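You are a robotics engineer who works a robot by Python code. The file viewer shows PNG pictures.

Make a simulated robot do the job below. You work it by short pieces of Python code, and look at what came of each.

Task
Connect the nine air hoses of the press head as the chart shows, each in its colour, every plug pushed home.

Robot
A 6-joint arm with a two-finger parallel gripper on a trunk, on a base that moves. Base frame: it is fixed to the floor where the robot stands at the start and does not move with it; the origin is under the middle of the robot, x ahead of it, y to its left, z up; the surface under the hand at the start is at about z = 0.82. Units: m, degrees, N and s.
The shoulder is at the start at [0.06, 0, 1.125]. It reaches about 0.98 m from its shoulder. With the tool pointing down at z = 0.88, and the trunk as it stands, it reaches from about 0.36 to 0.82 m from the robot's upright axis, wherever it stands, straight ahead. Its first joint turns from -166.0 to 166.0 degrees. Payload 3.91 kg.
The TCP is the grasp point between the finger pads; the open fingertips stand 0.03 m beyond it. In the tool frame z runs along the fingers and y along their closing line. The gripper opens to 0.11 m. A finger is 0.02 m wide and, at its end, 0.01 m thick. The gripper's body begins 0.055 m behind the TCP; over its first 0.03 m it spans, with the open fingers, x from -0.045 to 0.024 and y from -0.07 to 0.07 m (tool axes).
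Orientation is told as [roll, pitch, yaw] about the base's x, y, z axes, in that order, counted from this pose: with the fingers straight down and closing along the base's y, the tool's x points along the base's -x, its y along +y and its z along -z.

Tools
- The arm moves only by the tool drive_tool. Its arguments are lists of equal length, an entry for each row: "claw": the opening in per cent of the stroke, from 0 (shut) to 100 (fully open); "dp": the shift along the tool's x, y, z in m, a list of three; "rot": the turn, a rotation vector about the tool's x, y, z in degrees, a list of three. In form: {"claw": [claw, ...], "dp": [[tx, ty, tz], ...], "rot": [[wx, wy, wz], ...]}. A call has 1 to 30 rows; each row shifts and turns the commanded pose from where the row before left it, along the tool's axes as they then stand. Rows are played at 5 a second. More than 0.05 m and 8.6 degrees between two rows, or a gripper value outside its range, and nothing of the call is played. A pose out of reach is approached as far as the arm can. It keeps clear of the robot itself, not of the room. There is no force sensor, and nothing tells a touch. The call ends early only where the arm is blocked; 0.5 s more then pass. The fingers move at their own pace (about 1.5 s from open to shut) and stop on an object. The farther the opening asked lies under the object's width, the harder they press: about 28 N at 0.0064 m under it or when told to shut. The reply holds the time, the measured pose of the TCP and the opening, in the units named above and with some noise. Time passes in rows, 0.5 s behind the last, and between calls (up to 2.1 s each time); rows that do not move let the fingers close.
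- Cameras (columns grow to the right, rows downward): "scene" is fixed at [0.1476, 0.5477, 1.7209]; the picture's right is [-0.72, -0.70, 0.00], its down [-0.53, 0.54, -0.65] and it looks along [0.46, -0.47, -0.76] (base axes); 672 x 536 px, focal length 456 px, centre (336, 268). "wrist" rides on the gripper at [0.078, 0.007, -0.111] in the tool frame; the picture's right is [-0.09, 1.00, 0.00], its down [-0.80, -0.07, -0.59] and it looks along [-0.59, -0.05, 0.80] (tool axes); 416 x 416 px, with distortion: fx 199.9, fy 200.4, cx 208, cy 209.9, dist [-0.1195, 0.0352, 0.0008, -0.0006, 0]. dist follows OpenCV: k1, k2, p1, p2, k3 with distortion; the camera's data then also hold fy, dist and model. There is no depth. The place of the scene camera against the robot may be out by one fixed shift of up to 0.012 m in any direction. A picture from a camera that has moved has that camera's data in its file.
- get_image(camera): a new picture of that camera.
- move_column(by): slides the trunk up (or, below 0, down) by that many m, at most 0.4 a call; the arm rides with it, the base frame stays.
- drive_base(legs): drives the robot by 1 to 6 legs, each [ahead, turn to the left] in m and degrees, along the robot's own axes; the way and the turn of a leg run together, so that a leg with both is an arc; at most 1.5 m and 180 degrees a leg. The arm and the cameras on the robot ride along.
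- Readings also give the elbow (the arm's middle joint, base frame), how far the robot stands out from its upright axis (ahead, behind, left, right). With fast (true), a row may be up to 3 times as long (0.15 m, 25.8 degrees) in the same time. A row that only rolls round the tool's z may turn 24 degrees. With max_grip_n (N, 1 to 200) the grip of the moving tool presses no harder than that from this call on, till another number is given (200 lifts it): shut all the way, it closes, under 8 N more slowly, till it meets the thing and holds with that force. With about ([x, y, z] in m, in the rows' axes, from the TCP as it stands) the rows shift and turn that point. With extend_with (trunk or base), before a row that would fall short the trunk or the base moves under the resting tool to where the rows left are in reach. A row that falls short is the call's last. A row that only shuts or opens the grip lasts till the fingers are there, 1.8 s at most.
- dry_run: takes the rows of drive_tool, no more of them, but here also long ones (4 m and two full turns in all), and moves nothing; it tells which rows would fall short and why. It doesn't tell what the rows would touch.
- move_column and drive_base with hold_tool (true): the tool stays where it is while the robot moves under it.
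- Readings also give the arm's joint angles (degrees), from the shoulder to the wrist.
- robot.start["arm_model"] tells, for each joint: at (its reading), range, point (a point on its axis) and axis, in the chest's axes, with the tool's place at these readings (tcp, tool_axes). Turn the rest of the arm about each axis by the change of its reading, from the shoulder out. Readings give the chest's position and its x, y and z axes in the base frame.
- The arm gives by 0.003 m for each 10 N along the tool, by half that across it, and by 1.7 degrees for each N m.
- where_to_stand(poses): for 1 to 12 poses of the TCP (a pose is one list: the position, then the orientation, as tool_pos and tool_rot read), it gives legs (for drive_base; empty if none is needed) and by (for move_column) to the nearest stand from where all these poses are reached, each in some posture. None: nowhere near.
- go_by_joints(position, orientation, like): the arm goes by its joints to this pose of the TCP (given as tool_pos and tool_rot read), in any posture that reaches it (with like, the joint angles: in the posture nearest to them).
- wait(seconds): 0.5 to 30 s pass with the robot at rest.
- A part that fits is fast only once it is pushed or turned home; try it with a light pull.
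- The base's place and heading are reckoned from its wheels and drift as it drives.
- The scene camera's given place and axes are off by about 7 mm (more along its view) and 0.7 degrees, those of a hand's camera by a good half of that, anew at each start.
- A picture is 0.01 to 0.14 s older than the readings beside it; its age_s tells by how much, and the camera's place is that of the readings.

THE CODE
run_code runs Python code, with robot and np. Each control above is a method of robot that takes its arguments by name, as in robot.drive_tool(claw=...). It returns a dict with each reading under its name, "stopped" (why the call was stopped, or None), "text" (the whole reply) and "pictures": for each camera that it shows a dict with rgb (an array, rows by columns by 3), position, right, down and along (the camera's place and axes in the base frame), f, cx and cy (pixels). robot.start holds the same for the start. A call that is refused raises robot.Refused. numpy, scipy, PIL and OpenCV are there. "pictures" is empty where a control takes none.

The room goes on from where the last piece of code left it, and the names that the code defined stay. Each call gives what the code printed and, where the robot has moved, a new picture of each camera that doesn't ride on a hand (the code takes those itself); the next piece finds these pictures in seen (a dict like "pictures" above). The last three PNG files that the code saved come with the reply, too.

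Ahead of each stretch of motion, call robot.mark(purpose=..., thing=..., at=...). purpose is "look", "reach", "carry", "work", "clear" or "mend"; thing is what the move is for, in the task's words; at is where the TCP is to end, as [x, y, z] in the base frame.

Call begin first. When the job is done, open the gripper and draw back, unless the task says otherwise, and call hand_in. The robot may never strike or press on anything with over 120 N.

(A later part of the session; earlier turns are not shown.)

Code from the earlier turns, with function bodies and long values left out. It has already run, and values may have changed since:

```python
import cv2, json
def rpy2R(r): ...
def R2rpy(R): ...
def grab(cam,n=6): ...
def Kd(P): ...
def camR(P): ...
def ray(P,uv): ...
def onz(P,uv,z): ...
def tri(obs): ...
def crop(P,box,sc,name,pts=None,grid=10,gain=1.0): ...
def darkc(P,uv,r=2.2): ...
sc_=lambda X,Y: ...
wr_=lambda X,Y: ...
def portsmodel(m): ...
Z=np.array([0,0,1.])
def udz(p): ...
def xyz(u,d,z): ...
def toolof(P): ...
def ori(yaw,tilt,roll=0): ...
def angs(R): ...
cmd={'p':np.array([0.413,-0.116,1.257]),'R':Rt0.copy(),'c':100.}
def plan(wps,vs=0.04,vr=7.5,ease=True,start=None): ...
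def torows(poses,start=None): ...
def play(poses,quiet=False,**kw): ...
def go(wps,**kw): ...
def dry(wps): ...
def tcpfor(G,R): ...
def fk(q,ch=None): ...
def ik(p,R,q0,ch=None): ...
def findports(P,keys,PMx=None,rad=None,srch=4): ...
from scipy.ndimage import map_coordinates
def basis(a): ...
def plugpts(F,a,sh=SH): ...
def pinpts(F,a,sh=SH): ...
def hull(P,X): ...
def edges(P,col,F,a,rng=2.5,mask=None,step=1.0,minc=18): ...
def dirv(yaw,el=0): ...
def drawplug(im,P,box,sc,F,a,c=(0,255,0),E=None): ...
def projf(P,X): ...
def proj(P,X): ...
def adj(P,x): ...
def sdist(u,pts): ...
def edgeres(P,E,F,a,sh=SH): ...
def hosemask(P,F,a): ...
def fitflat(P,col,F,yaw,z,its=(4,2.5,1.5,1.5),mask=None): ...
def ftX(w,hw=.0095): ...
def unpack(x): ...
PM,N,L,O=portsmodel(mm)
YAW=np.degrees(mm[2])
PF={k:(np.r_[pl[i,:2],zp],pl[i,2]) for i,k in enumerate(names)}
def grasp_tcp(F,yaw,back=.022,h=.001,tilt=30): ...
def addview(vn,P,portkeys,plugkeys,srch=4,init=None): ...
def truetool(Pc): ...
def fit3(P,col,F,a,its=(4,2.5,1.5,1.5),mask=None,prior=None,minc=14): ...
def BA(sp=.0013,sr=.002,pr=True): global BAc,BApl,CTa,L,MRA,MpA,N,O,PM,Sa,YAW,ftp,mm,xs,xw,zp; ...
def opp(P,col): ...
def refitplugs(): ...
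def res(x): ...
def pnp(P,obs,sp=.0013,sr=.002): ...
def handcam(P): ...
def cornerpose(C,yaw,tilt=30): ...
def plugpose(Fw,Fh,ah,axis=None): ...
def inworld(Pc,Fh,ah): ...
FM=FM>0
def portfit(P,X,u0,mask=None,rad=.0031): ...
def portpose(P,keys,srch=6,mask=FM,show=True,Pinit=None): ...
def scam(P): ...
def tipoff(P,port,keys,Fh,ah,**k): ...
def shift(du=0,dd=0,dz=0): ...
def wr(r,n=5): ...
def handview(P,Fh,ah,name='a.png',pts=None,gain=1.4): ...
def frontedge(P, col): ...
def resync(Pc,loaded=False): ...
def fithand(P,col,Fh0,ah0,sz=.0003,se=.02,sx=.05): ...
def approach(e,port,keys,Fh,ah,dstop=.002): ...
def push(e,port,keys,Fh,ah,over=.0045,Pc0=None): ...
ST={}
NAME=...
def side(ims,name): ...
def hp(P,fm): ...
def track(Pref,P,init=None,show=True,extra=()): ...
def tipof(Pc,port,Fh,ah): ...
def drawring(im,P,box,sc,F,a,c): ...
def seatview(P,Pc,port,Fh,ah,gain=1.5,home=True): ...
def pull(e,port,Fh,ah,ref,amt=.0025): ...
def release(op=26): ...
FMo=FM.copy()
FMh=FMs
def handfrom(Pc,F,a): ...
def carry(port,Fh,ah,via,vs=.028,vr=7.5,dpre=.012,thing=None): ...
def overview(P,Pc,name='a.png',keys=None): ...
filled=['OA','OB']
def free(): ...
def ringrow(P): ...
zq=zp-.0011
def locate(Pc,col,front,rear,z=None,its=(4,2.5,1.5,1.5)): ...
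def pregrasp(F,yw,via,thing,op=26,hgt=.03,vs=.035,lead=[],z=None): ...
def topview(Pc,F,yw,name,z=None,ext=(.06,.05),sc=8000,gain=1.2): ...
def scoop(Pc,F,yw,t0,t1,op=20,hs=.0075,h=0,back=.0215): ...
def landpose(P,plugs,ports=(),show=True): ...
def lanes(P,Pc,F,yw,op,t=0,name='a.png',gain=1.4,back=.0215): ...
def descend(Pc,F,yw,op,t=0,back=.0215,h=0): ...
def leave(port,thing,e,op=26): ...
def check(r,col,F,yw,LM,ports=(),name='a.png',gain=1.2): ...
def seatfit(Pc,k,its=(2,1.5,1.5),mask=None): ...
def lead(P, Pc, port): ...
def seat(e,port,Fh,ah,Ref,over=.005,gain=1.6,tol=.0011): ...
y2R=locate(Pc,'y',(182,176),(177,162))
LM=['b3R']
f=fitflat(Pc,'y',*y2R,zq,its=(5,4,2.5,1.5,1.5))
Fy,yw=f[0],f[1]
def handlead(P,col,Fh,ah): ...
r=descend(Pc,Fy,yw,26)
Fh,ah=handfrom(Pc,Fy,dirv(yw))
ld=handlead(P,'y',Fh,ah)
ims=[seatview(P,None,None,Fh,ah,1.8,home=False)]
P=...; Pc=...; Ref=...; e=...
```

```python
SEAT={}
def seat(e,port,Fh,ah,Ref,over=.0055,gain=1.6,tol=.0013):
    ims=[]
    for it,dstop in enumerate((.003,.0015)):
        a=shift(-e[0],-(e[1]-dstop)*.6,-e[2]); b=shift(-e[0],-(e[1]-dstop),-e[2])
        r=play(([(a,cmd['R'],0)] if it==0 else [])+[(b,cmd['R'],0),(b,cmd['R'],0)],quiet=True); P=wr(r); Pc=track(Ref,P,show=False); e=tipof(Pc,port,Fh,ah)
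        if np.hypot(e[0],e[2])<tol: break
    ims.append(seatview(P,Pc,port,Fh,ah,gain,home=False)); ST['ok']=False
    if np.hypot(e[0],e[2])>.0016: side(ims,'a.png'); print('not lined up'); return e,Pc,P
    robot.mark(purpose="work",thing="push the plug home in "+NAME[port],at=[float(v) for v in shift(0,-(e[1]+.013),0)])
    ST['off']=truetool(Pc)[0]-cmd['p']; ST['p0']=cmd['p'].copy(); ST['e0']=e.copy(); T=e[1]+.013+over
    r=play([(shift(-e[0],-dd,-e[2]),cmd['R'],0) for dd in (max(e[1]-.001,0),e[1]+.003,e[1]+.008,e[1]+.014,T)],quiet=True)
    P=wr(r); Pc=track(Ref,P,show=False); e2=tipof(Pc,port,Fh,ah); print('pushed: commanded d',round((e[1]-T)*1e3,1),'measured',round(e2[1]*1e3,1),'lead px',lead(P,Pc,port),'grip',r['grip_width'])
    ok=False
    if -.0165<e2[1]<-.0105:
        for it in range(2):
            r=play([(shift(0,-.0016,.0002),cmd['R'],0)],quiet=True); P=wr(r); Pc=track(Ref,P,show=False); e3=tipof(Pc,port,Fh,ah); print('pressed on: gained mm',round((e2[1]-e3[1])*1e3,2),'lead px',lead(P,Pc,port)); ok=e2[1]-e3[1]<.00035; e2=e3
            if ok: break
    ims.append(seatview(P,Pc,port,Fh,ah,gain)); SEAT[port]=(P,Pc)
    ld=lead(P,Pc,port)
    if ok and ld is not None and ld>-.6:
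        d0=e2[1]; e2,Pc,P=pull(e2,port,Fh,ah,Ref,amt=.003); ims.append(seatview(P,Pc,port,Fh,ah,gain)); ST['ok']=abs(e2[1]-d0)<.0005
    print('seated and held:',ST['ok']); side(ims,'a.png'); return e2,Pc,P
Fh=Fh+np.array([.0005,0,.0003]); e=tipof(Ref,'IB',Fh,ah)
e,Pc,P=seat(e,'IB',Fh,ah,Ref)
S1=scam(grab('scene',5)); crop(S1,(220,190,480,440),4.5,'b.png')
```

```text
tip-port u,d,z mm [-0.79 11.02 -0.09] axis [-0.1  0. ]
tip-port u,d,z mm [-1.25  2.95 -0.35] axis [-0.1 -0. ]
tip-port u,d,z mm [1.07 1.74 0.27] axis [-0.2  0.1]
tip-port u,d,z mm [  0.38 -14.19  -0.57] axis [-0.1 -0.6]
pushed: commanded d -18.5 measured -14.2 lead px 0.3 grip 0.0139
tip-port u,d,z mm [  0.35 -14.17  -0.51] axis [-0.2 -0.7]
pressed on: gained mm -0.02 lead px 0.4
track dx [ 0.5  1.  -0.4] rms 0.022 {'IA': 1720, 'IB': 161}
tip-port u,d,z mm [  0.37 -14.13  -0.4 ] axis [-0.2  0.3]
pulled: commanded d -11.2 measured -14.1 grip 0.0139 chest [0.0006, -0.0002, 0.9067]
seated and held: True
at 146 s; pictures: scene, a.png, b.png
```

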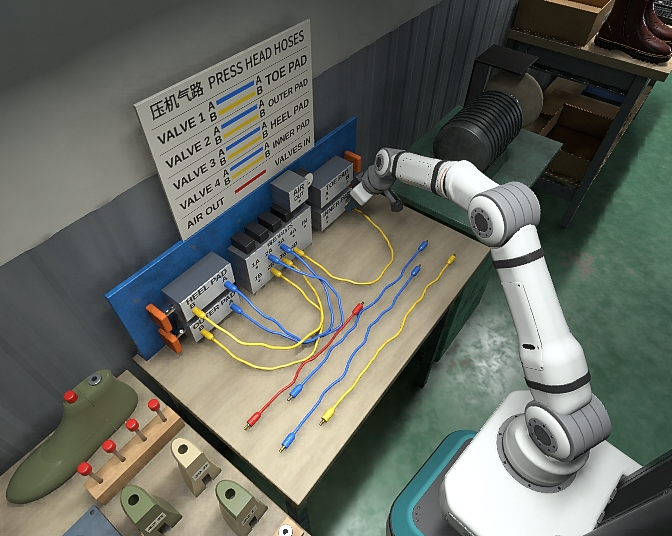

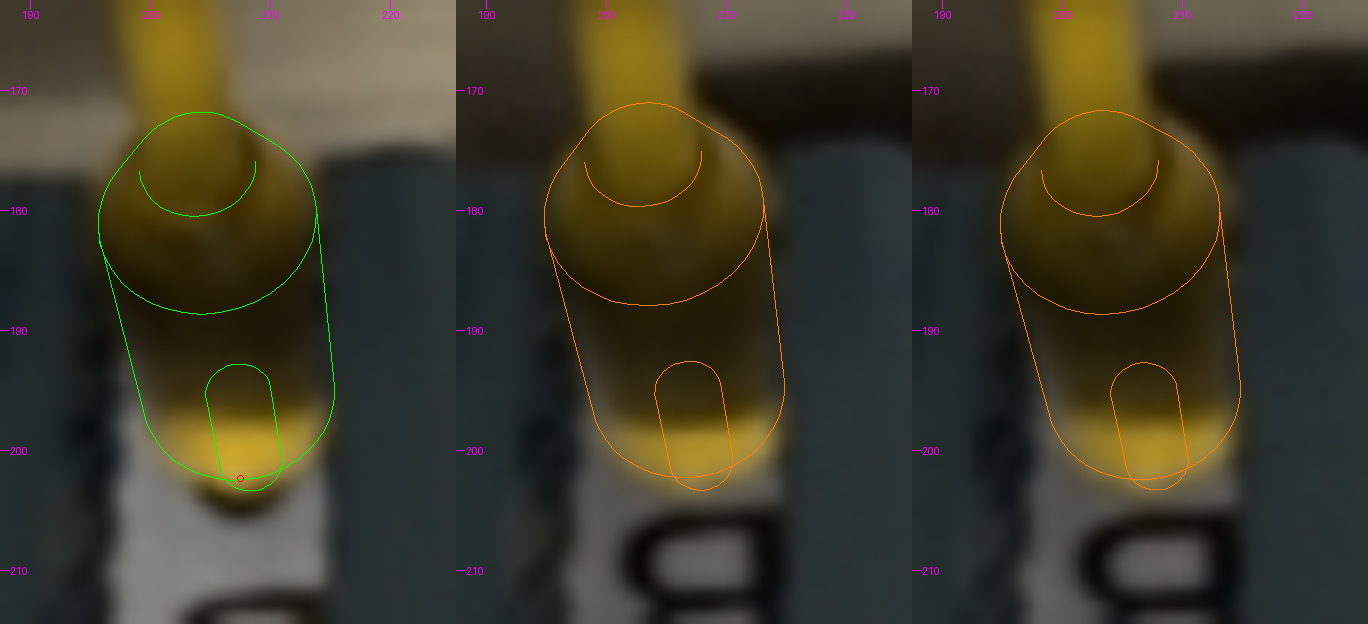

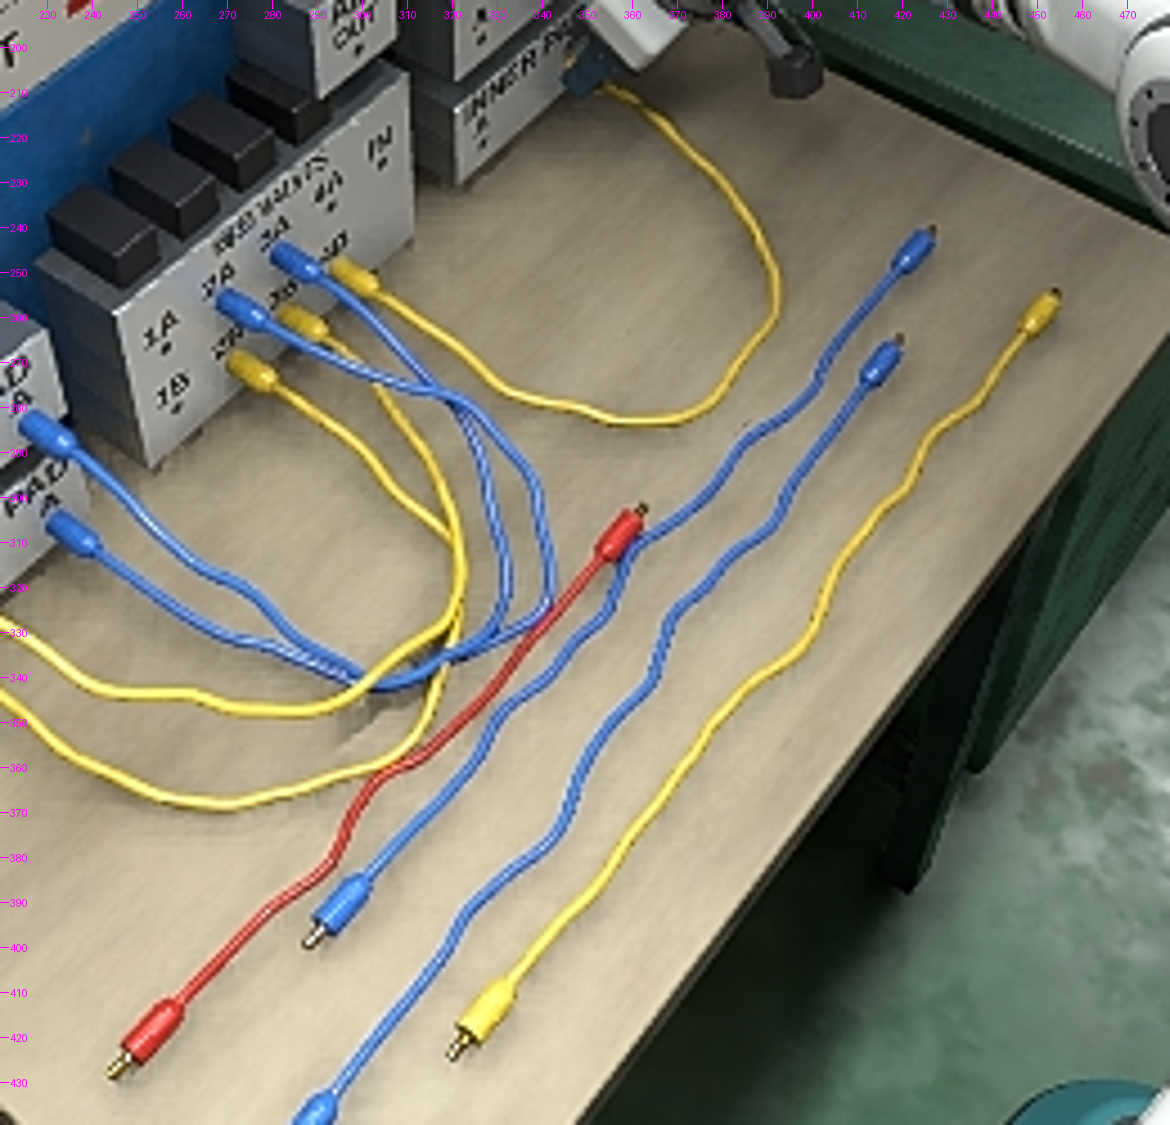

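```python
filled.append('IB'); up=leave('IB','yellow plug',e)
b3R=locate(S1,'b',(425,242),(419,249),its=(2,1.5,1.5))
P=pregrasp(*b3R,[(-.275,.12,.895,-30),(-.278,.225,.875,-78)],"right plug of the third blue hose",op=24,hgt=.025,lead=[(up,cmd['R'],26)])
LM=['b4R','y4R','b3R']; Pc=landpose(P,LM,['IA'])
f=fitflat(Pc,'b',*b3R,zq,its=(5,4,2.5,1.5,1.5)); print(udz(f[0]),np.degrees(f[1])-YAW,f[3]); Fy,yw=f[0],f[1]
lanes(P,Pc,Fy,yw,24,name='b.png')
if f[3]<.6 and np.linalg.norm(Fy-b3R[0])<.005:
    r=descend(Pc,Fy,yw,24)
    P=wr(r); Pc=landpose(P,['b4R','y4R'],['IA']); Fh,ah=handfrom(Pc,Fy,dirv(yw)); print('lead',handlead(P,'b',Fh,ah))
    seatview(P,None,None,Fh,ah,1.8,home=False).save('a.png')
```

```text
b [-0.3019  0.2455  0.8252] yaw -89.7 res 0.15 23
t 150.3 pos [0.555, -0.2253, 0.8731] err mm [-0.5  1.1 -1.1] rot err [ 0.18 -0.4   0.43] grip 0.0268 J [14.5, 22.9, 0.0, 107.2, -40.1, 45.3, 96.3] chest [0.0001, -0.0002, 0.9067]
pnp dx [ 2.8  0.5 -0.2] {'b4R': [-0.22, -1.4], 'y4R': [1.53, 1.24], 'b3R': [-0.09, -0.25]}
[-0.3024  0.246   0.8252] -90.36015575230942 0.19585178840085224
t 151.9 pos [0.553, -0.229, 0.8514] err mm [-2.3 -2.1  2.2] rot err [-0.16 -0.5   0.26] grip 0.0133 J [15.0, 24.7, 0.0, 108.0, -41.6, 43.7, 98.9] chest [0.0001, -0.0002, 0.9067]
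pnp dx [ 2.   0.6 -0.1] {'b4R': [-0.85, -1.48], 'y4R': [1.61, 0.96]}
true-cmd [-0.4 -0.9  1.8] in hand [20.9  0.4  5.5] [0.1 0.5]
lead -0.0
at 152 s; pictures: scene, b.png, a.png
```

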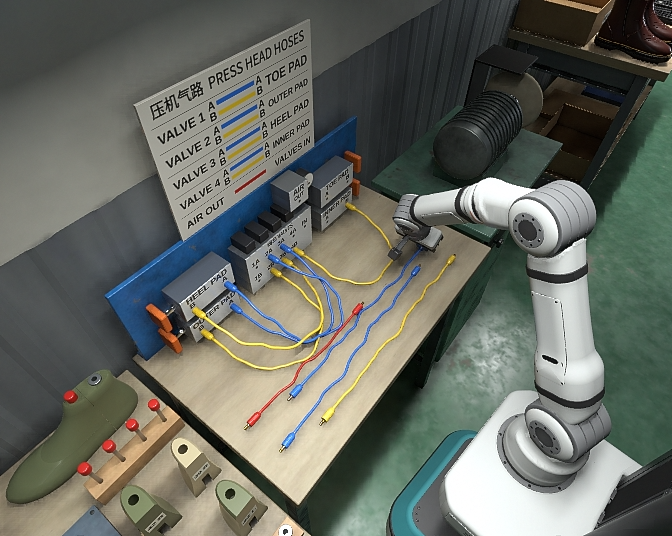

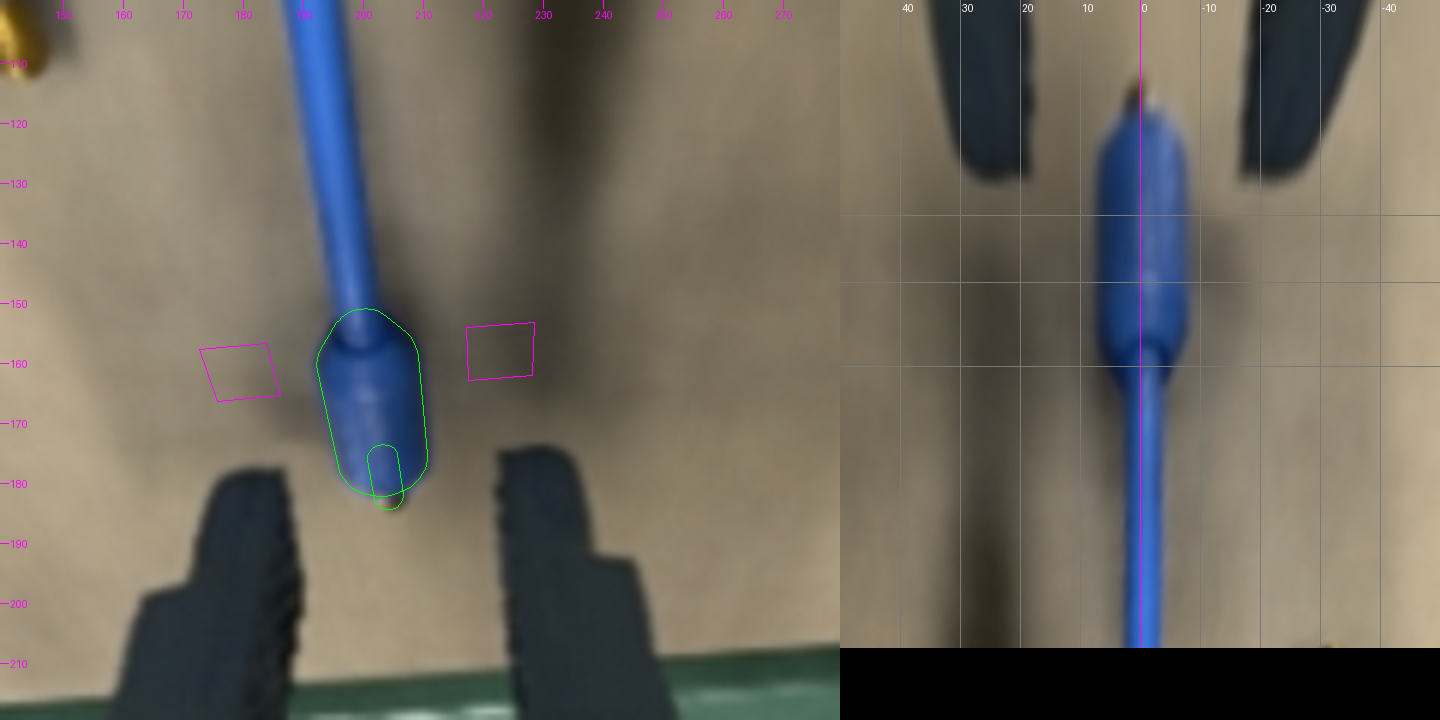

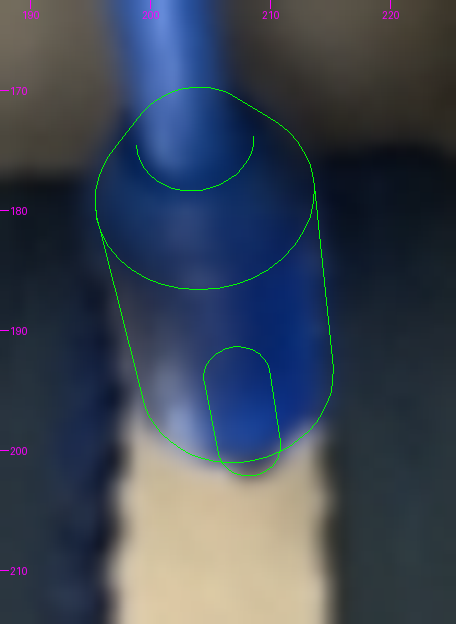

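```python
def blend(Fh,z0=.0063,w=.6):
    dz=(z0-Fh[2])*w; return Fh+np.array([-dz*1.9,0,dz])
Fh=blend(Fh); print(Fh); cmd['p']=truetool(Pc)[0]-Z*.001
P=carry('IA',Fh,ah,[(-.27,.238,.868,-78),(-.215,.16,.90,-35),(-.183,.08,.868,-3)],thing="blue hose plug")
e,Pc=tipoff(P,'IA',free(),Fh,ah); Ref=Pc; print('lead',handlead(P,'b',Fh,ah))
overview(P,Pc); seatview(P,Pc,'IA',Fh,ah,1.5,home=False).save('b.png')
```

```text
[0.0199 0.0003 0.006 ]
t 155.6 pos [0.7375, -0.1129, 0.8795] err mm [-0.6 -1.7  2.5] rot err [-0.02  0.14  0.26] grip 0.0133 J [12.3, 33.9, 0.0, 87.5, 18.2, 31.7, -32.2] chest [0.0001, -0.0002, 0.9067]
pnp dx [0.2 0.1 0.3] {'IA': [0.0, 0.0]}
tip-port u,d,z mm [-1.47 14.57  0.55] axis [0.1 0. ]
lead -0.2
at 156 s; pictures: scene, a.png, b.png
```

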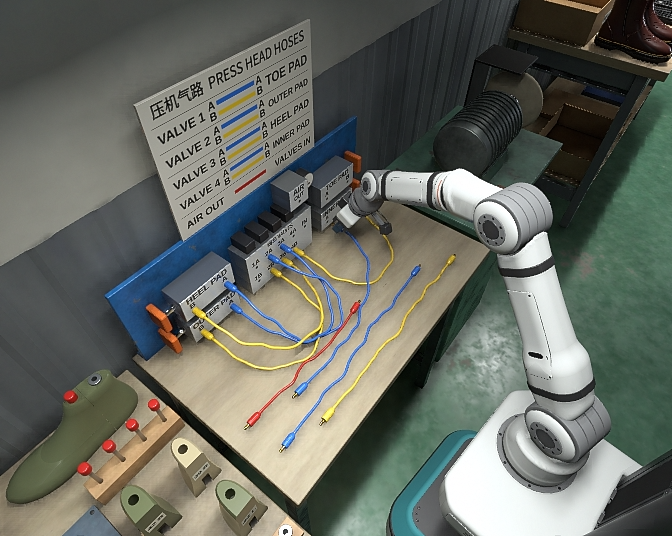

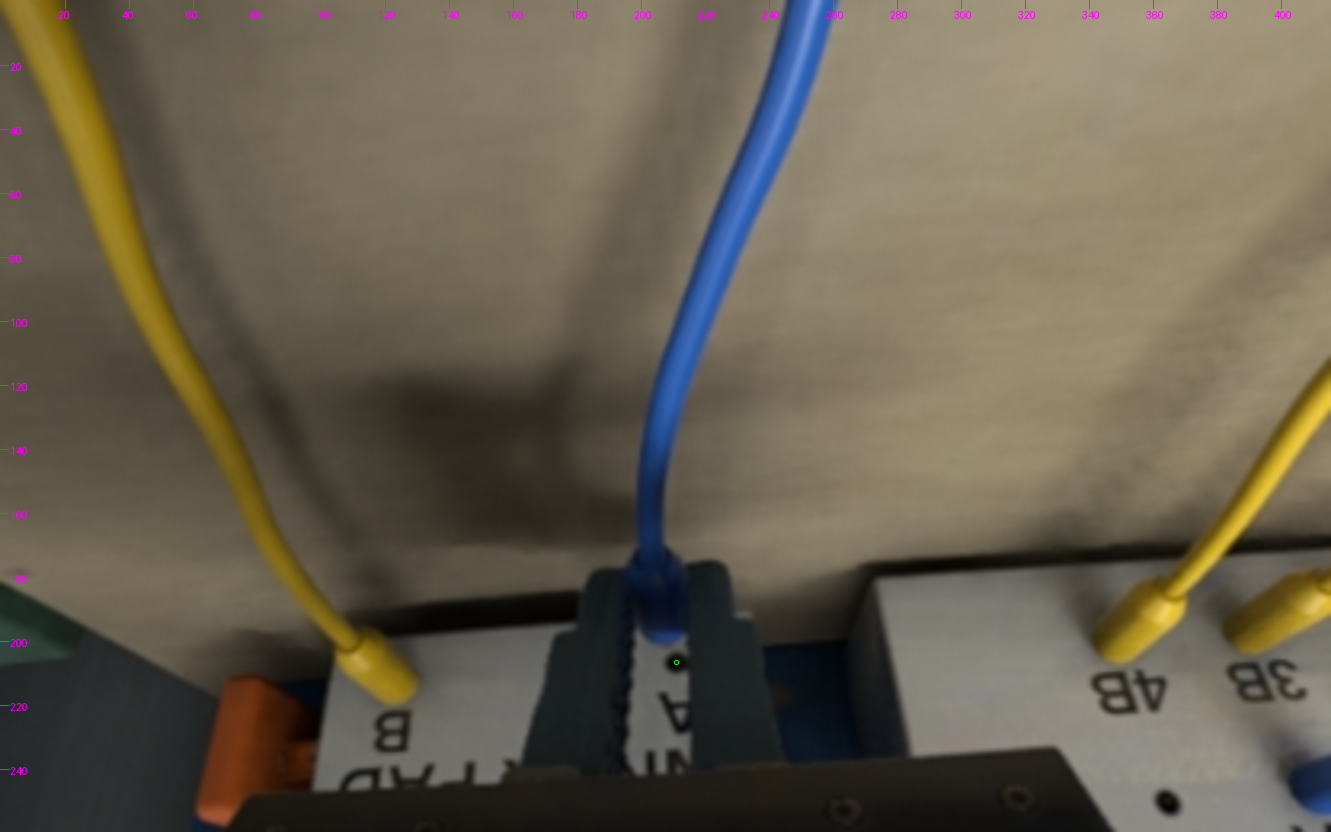

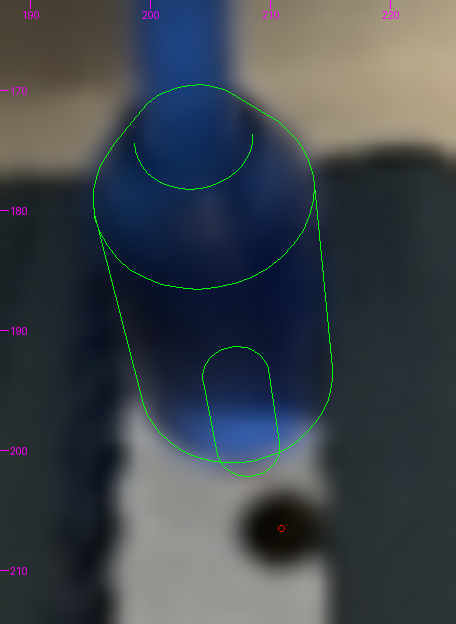

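```python
tmp=np.zeros((416,416),np.uint8); cv2.fillPoly(tmp,[np.array([(334,226),(415,226),(415,275),(368,275),(356,258)]),np.array([(0,240),(70,240),(52,275),(0,275)])],1)
for m_ in (FM,FMh,FMo): m_[tmp>0]=False
e,Pc=tipoff(P,'IA',['IA','4A'],Fh,ah); Ref=Pc
if len(Pc['ob'])==2:
    e,Pc,P=seat(e,'IA',Fh,ah,Ref)
    S1=scam(grab('scene',5)); crop(S1,(220,190,480,460),4.3,'b.png')
```

```text
pnp dx [ 1.1  0.2 -0.1] {'IA': [0.0, 0.02], '4A': [-0.0, -0.02]}
tip-port u,d,z mm [-1.52 13.58  0.07] axis [0.1 0. ]
tip-port u,d,z mm [0.17 3.38 1.01] axis [ 0. -0.]
tip-port u,d,z mm [  0.37 -13.5   -0.04] axis [ 0.1 -0.9]
pushed: commanded d -18.5 measured -13.5 lead px 0.6 grip 0.0133
tip-port u,d,z mm [  0.38 -13.51  -0.04] axis [ 0.  -0.9]
pressed on: gained mm 0.01 lead px 0.6
track dx [-0.1 -0.2 -0.8] rms 0.031 {'3B': 329, '4A': 974, '4B': 963, 'IA': 137, 'IB': 943}
tip-port u,d,z mm [  0.34 -13.55   0.08] axis [ 0.1 -0.2]
pulled: commanded d -10.5 measured -13.6 grip 0.0133 chest [0.0011, -0.0001, 0.906]
seated and held: True
at 161 s; pictures: scene, a.png, b.png
```

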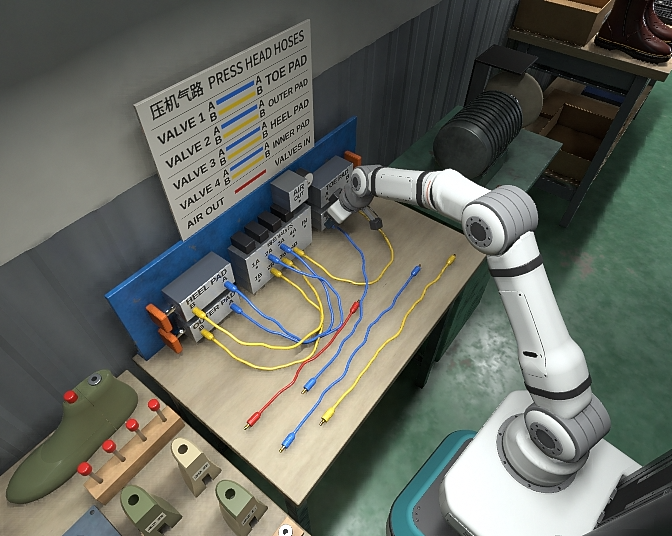

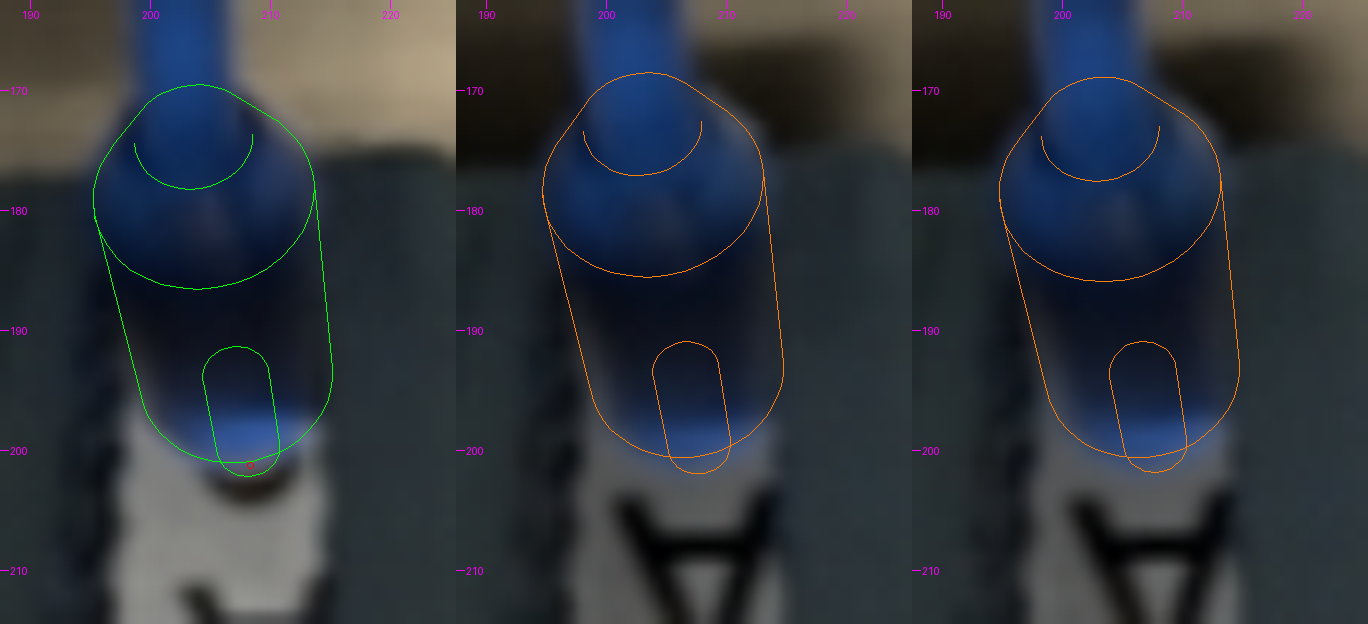

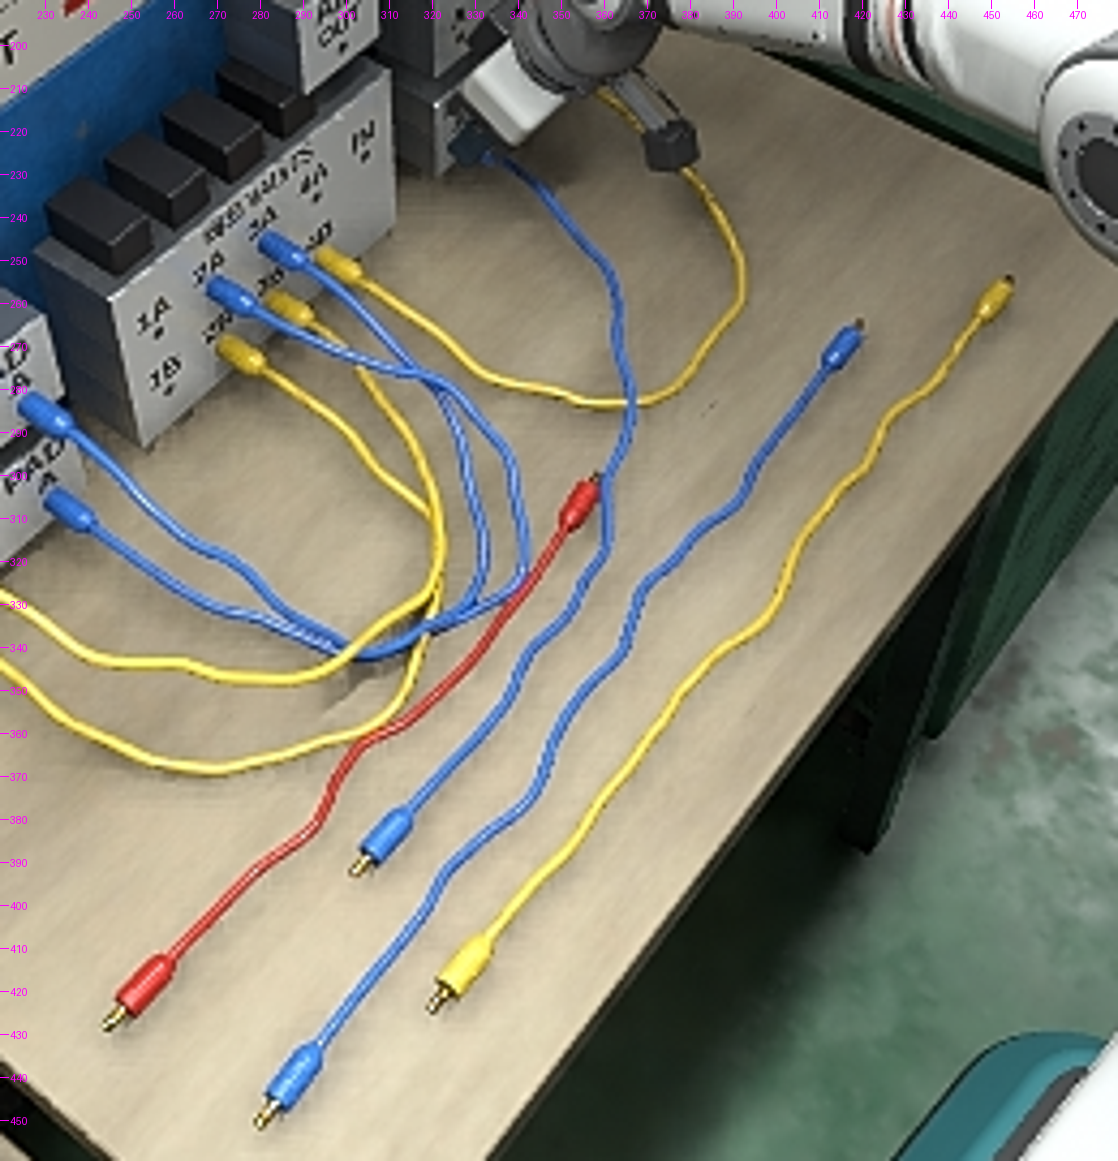

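```python
ALL=[]
def wr(r,n=5):
    P=grab('wrist',n); P['read']=r; P['filled']=list(filled); ALL.append(P); return P
Ref['filled']=list(filled); REFS=[Ref]
filled.append('IA'); up=leave('IA','blue plug',e)
b3L=locate(S1,'b',(305.5,388),(314,379),its=(2,1.5,1.5))
P=pregrasp(*b3L,[(-.12,.11,.94,12),(.05,.215,.95,55),(.175,.26,.885,86)],"other plug of the blue hose from INNER PAD A",op=24,hgt=.025,lead=[(up,cmd['R'],26)],vs=.04)
LM=['rL','b4L','y4L']; Pc=landpose(P,LM)
f=fitflat(Pc,'b',*b3L,zq,its=(5,4,2.5,1.5,1.5)); print(udz(f[0]),np.degrees(f[1])-YAW,f[3]); Fy,yw=f[0],f[1]
lanes(P,Pc,Fy,yw,24,name='b.png',gain=1.1)
```

```text
b [0.2249 0.2623 0.8252] yaw 89.5 res 0.15 33
t 165.5 pos [0.4852, 0.2384, 0.8799] err mm [ 0.4 -1.3  5.7] rot err [-0.07  0.1  -0.17] grip 0.0263 J [-17.4, 17.5, 0.0, 114.5, 40.5, 49.2, -106.3] chest [0.0006, -0.0007, 0.9057]
pnp dx [ 1.  -0.2 -1.1] {'y4L': [-0.45, -0.46]}
[0.2289 0.2631 0.8252] 89.55889667372315 0.23638135913851577
at 165 s; pictures: scene, b.png
```

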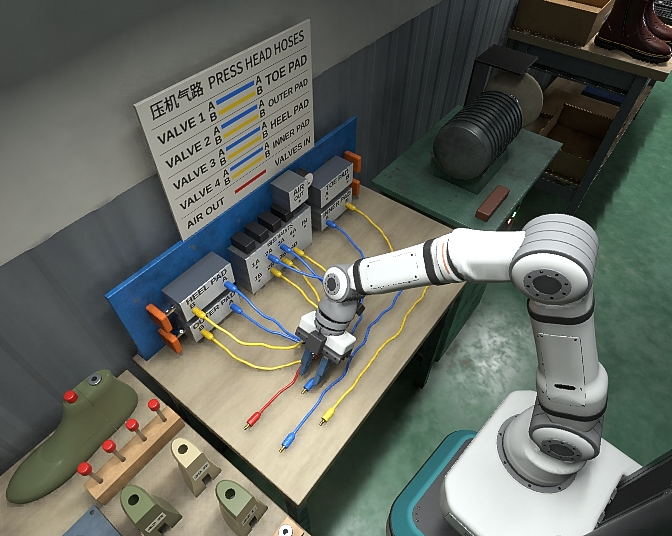

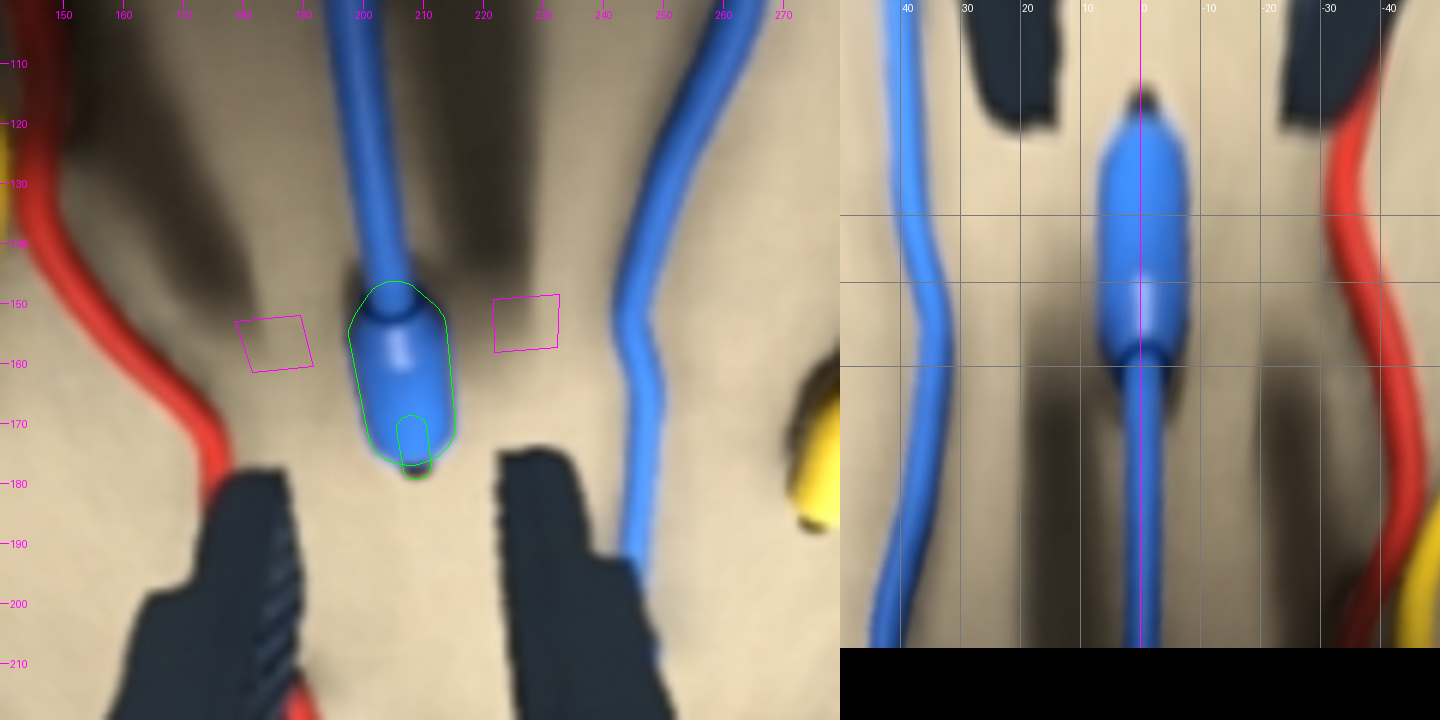

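```python
r=robot.wait(seconds=.5); P=wr(r); print(r['tool_pos'],toolof(P)[0],cmd['p'])
PF['b3L']=(b3L[0]+L*.001,b3L[1]); Pc=landpose(P,LM+['b3L'])
f=fitflat(Pc,'b',*b3L,zq,its=(5,4,2.5,1.5,1.5)); print(udz(f[0]),np.degrees(f[1])-YAW,f[3],'edge mean',np.mean(edgeres(Pc,f[2],f[0],dirv(f[1])))); Fy,yw=f[0],f[1]
r=descend(Pc,Fy,yw,24)
P=wr(r); Pc=landpose(P,LM); Fh,ah=handfrom(Pc,Fy,dirv(yw)); print('lead',handlead(P,'b',Fh,ah))
seatview(P,None,None,Fh,ah,1.4,home=False).save('a.png')
```

```text
[0.4853, 0.2382, 0.8802] [0.4847 0.2379 0.8806] [0.4848 0.2397 0.8742]
pnp dx [ 1.2 -0.9 -1.1] {'rL': [0.49, 0.73], 'y4L': [-0.32, -0.09], 'b3L': [-0.81, -1.38]}
[0.2281 0.2628 0.8252] 89.41013535915384 0.2378723580168004 edge mean -0.2563912677518046
t 167.5 pos [0.4812, 0.2449, 0.8513] err mm [-2.7  2.1  2.1] rot err [ 0.33  0.4  -0.  ] grip 0.0138 J [-18.1, 20.2, 0.0, 116.0, 43.5, 46.0, -109.6] chest [0.0002, -0.0005, 0.9048]
pnp dx [ 0.8 -0.4 -1.4] {'b4L': [-0.26, -0.1], 'y4L': [-0.13, -0.54]}
true-cmd [-1.2  1.   1.3] in hand [20.2 -1.1  5.6] [-0.1 -0.3]
lead 0.1
at 168 s; pictures: scene, a.png
```

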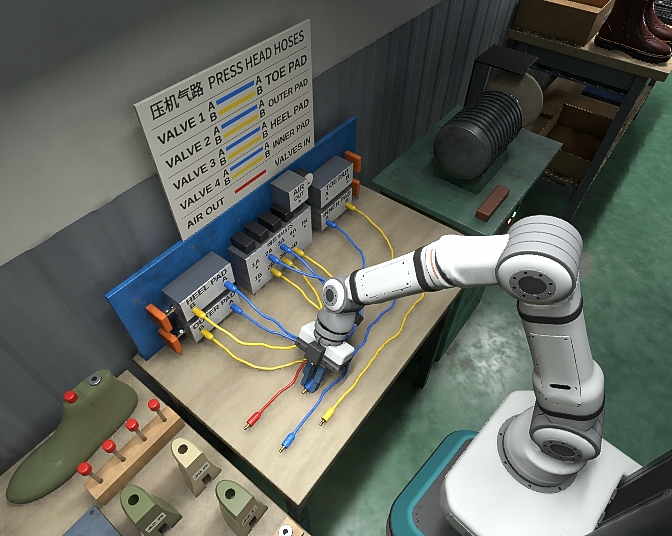

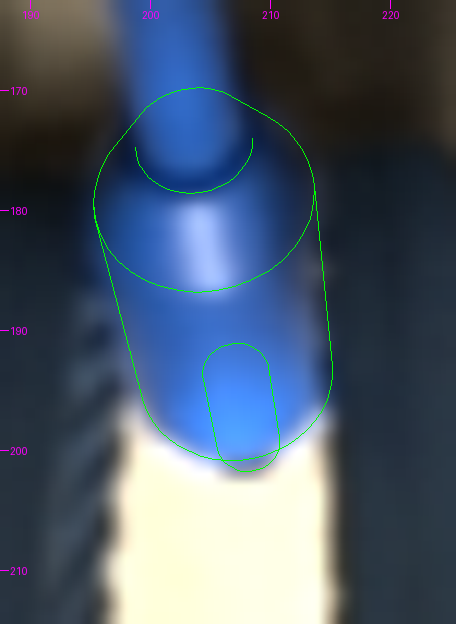

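```python
Fh=blend(Fh); print(Fh); cmd['p']=truetool(Pc)[0]-Z*.001
P=carry('4A',Fh,ah,[(.2,.26,.87,80),(.13,.24,.942,55),(.0,.165,.96,15),(-.044,.08,.927,0)],thing="blue hose plug",vs=.033)
e,Pc=tipoff(P,'4A',free(),Fh,ah); Ref=Pc; REFS.append(Ref); print('lead',handlead(P,'b',Fh,ah))
overview(P,Pc); seatview(P,Pc,'4A',Fh,ah,1.5,home=False).save('b.png')
```

```text
[0.0194 0.0003 0.006 ]
t 171.4 pos [0.7221, 0.0259, 0.9288] err mm [-0.6  1.9 -2. ] rot err [0.14 0.27 0.34] grip 0.0138 J [-1.4, 27.0, 0.0, 90.9, 5.6, 31.9, -9.2] chest [0.0005, -0.0003, 0.9062]
pnp dx [-0.2 -0.4 -0.1] {'1A': [0.06, 0.04], '1B': [-0.08, -0.07], '4A': [-0.02, 0.01], 'IN': [0.03, 0.01]}
tip-port u,d,z mm [ 3.13 12.5  -2.43] axis [0.1 0.1]
lead -0.0
at 171 s; pictures: scene, a.png, b.png
```

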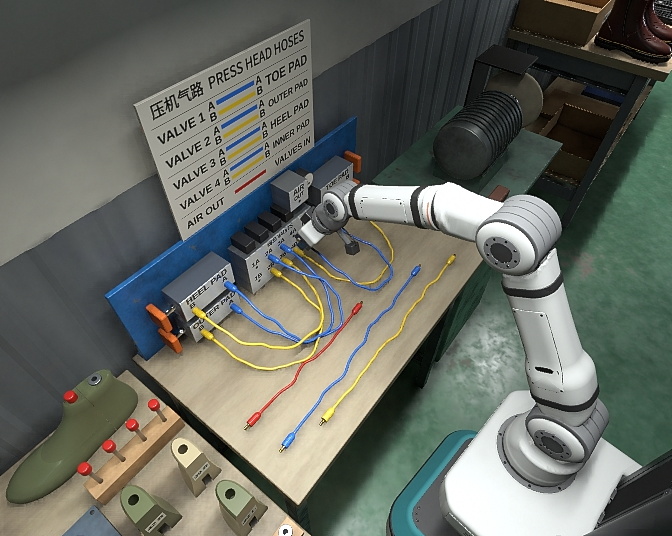

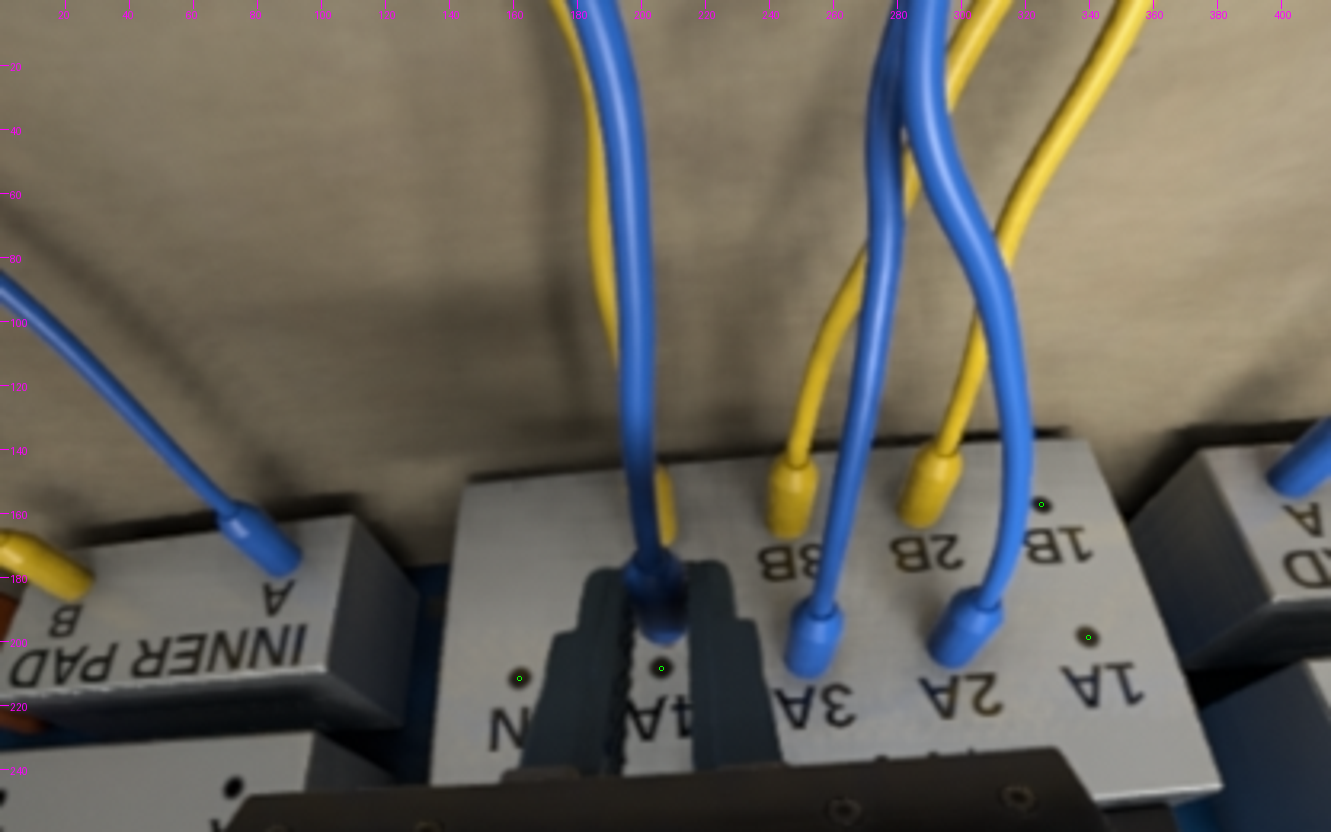

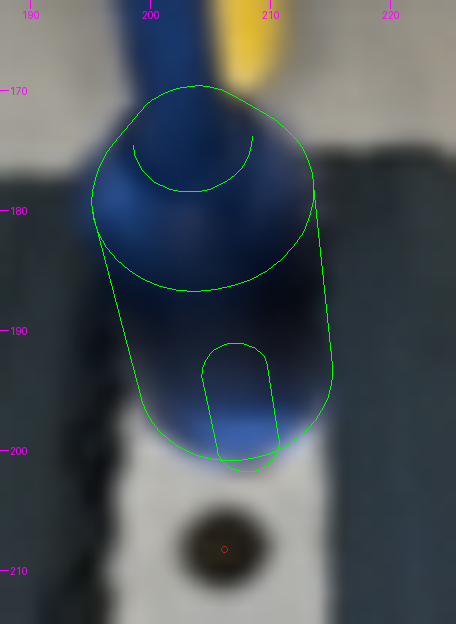

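```python
e,Pc,P=seat(e,'4A',Fh,ah,Ref)
S1=scam(grab('scene',5)); crop(S1,(220,190,480,460),4.3,'b.png')
```

```text
tip-port u,d,z mm [-0.32  2.35 -0.29] axis [0.2 0. ]
tip-port u,d,z mm [  0.05 -13.08  -0.46] axis [ 0.3 -0.5]
pushed: commanded d -18.5 measured -13.1 lead px 0.2 grip 0.0138
tip-port u,d,z mm [  0.03 -13.07  -0.48] axis [ 0.1 -0.7]
pressed on: gained mm -0.01 lead px 0.3
track dx [-0.2 -1.7 -1. ] rms 0.023 {'1A': 1486, '1B': 721, '2A': 1052, '2B': 804, '3A': 651, '3B': 473, '4A': 223, '4B': 129, 'IN': 792, 'OA': 49, 'IA': 872, 'IB': 286, 'TA': 291}
tip-port u,d,z mm [  0.05 -13.1   -0.34] axis [0.2 0.4]
pulled: commanded d -10.1 measured -13.1 grip 0.0138 chest [0.0002, -0.001, 0.9055]
seated and held: True
at 175 s; pictures: scene, a.png, b.png
```

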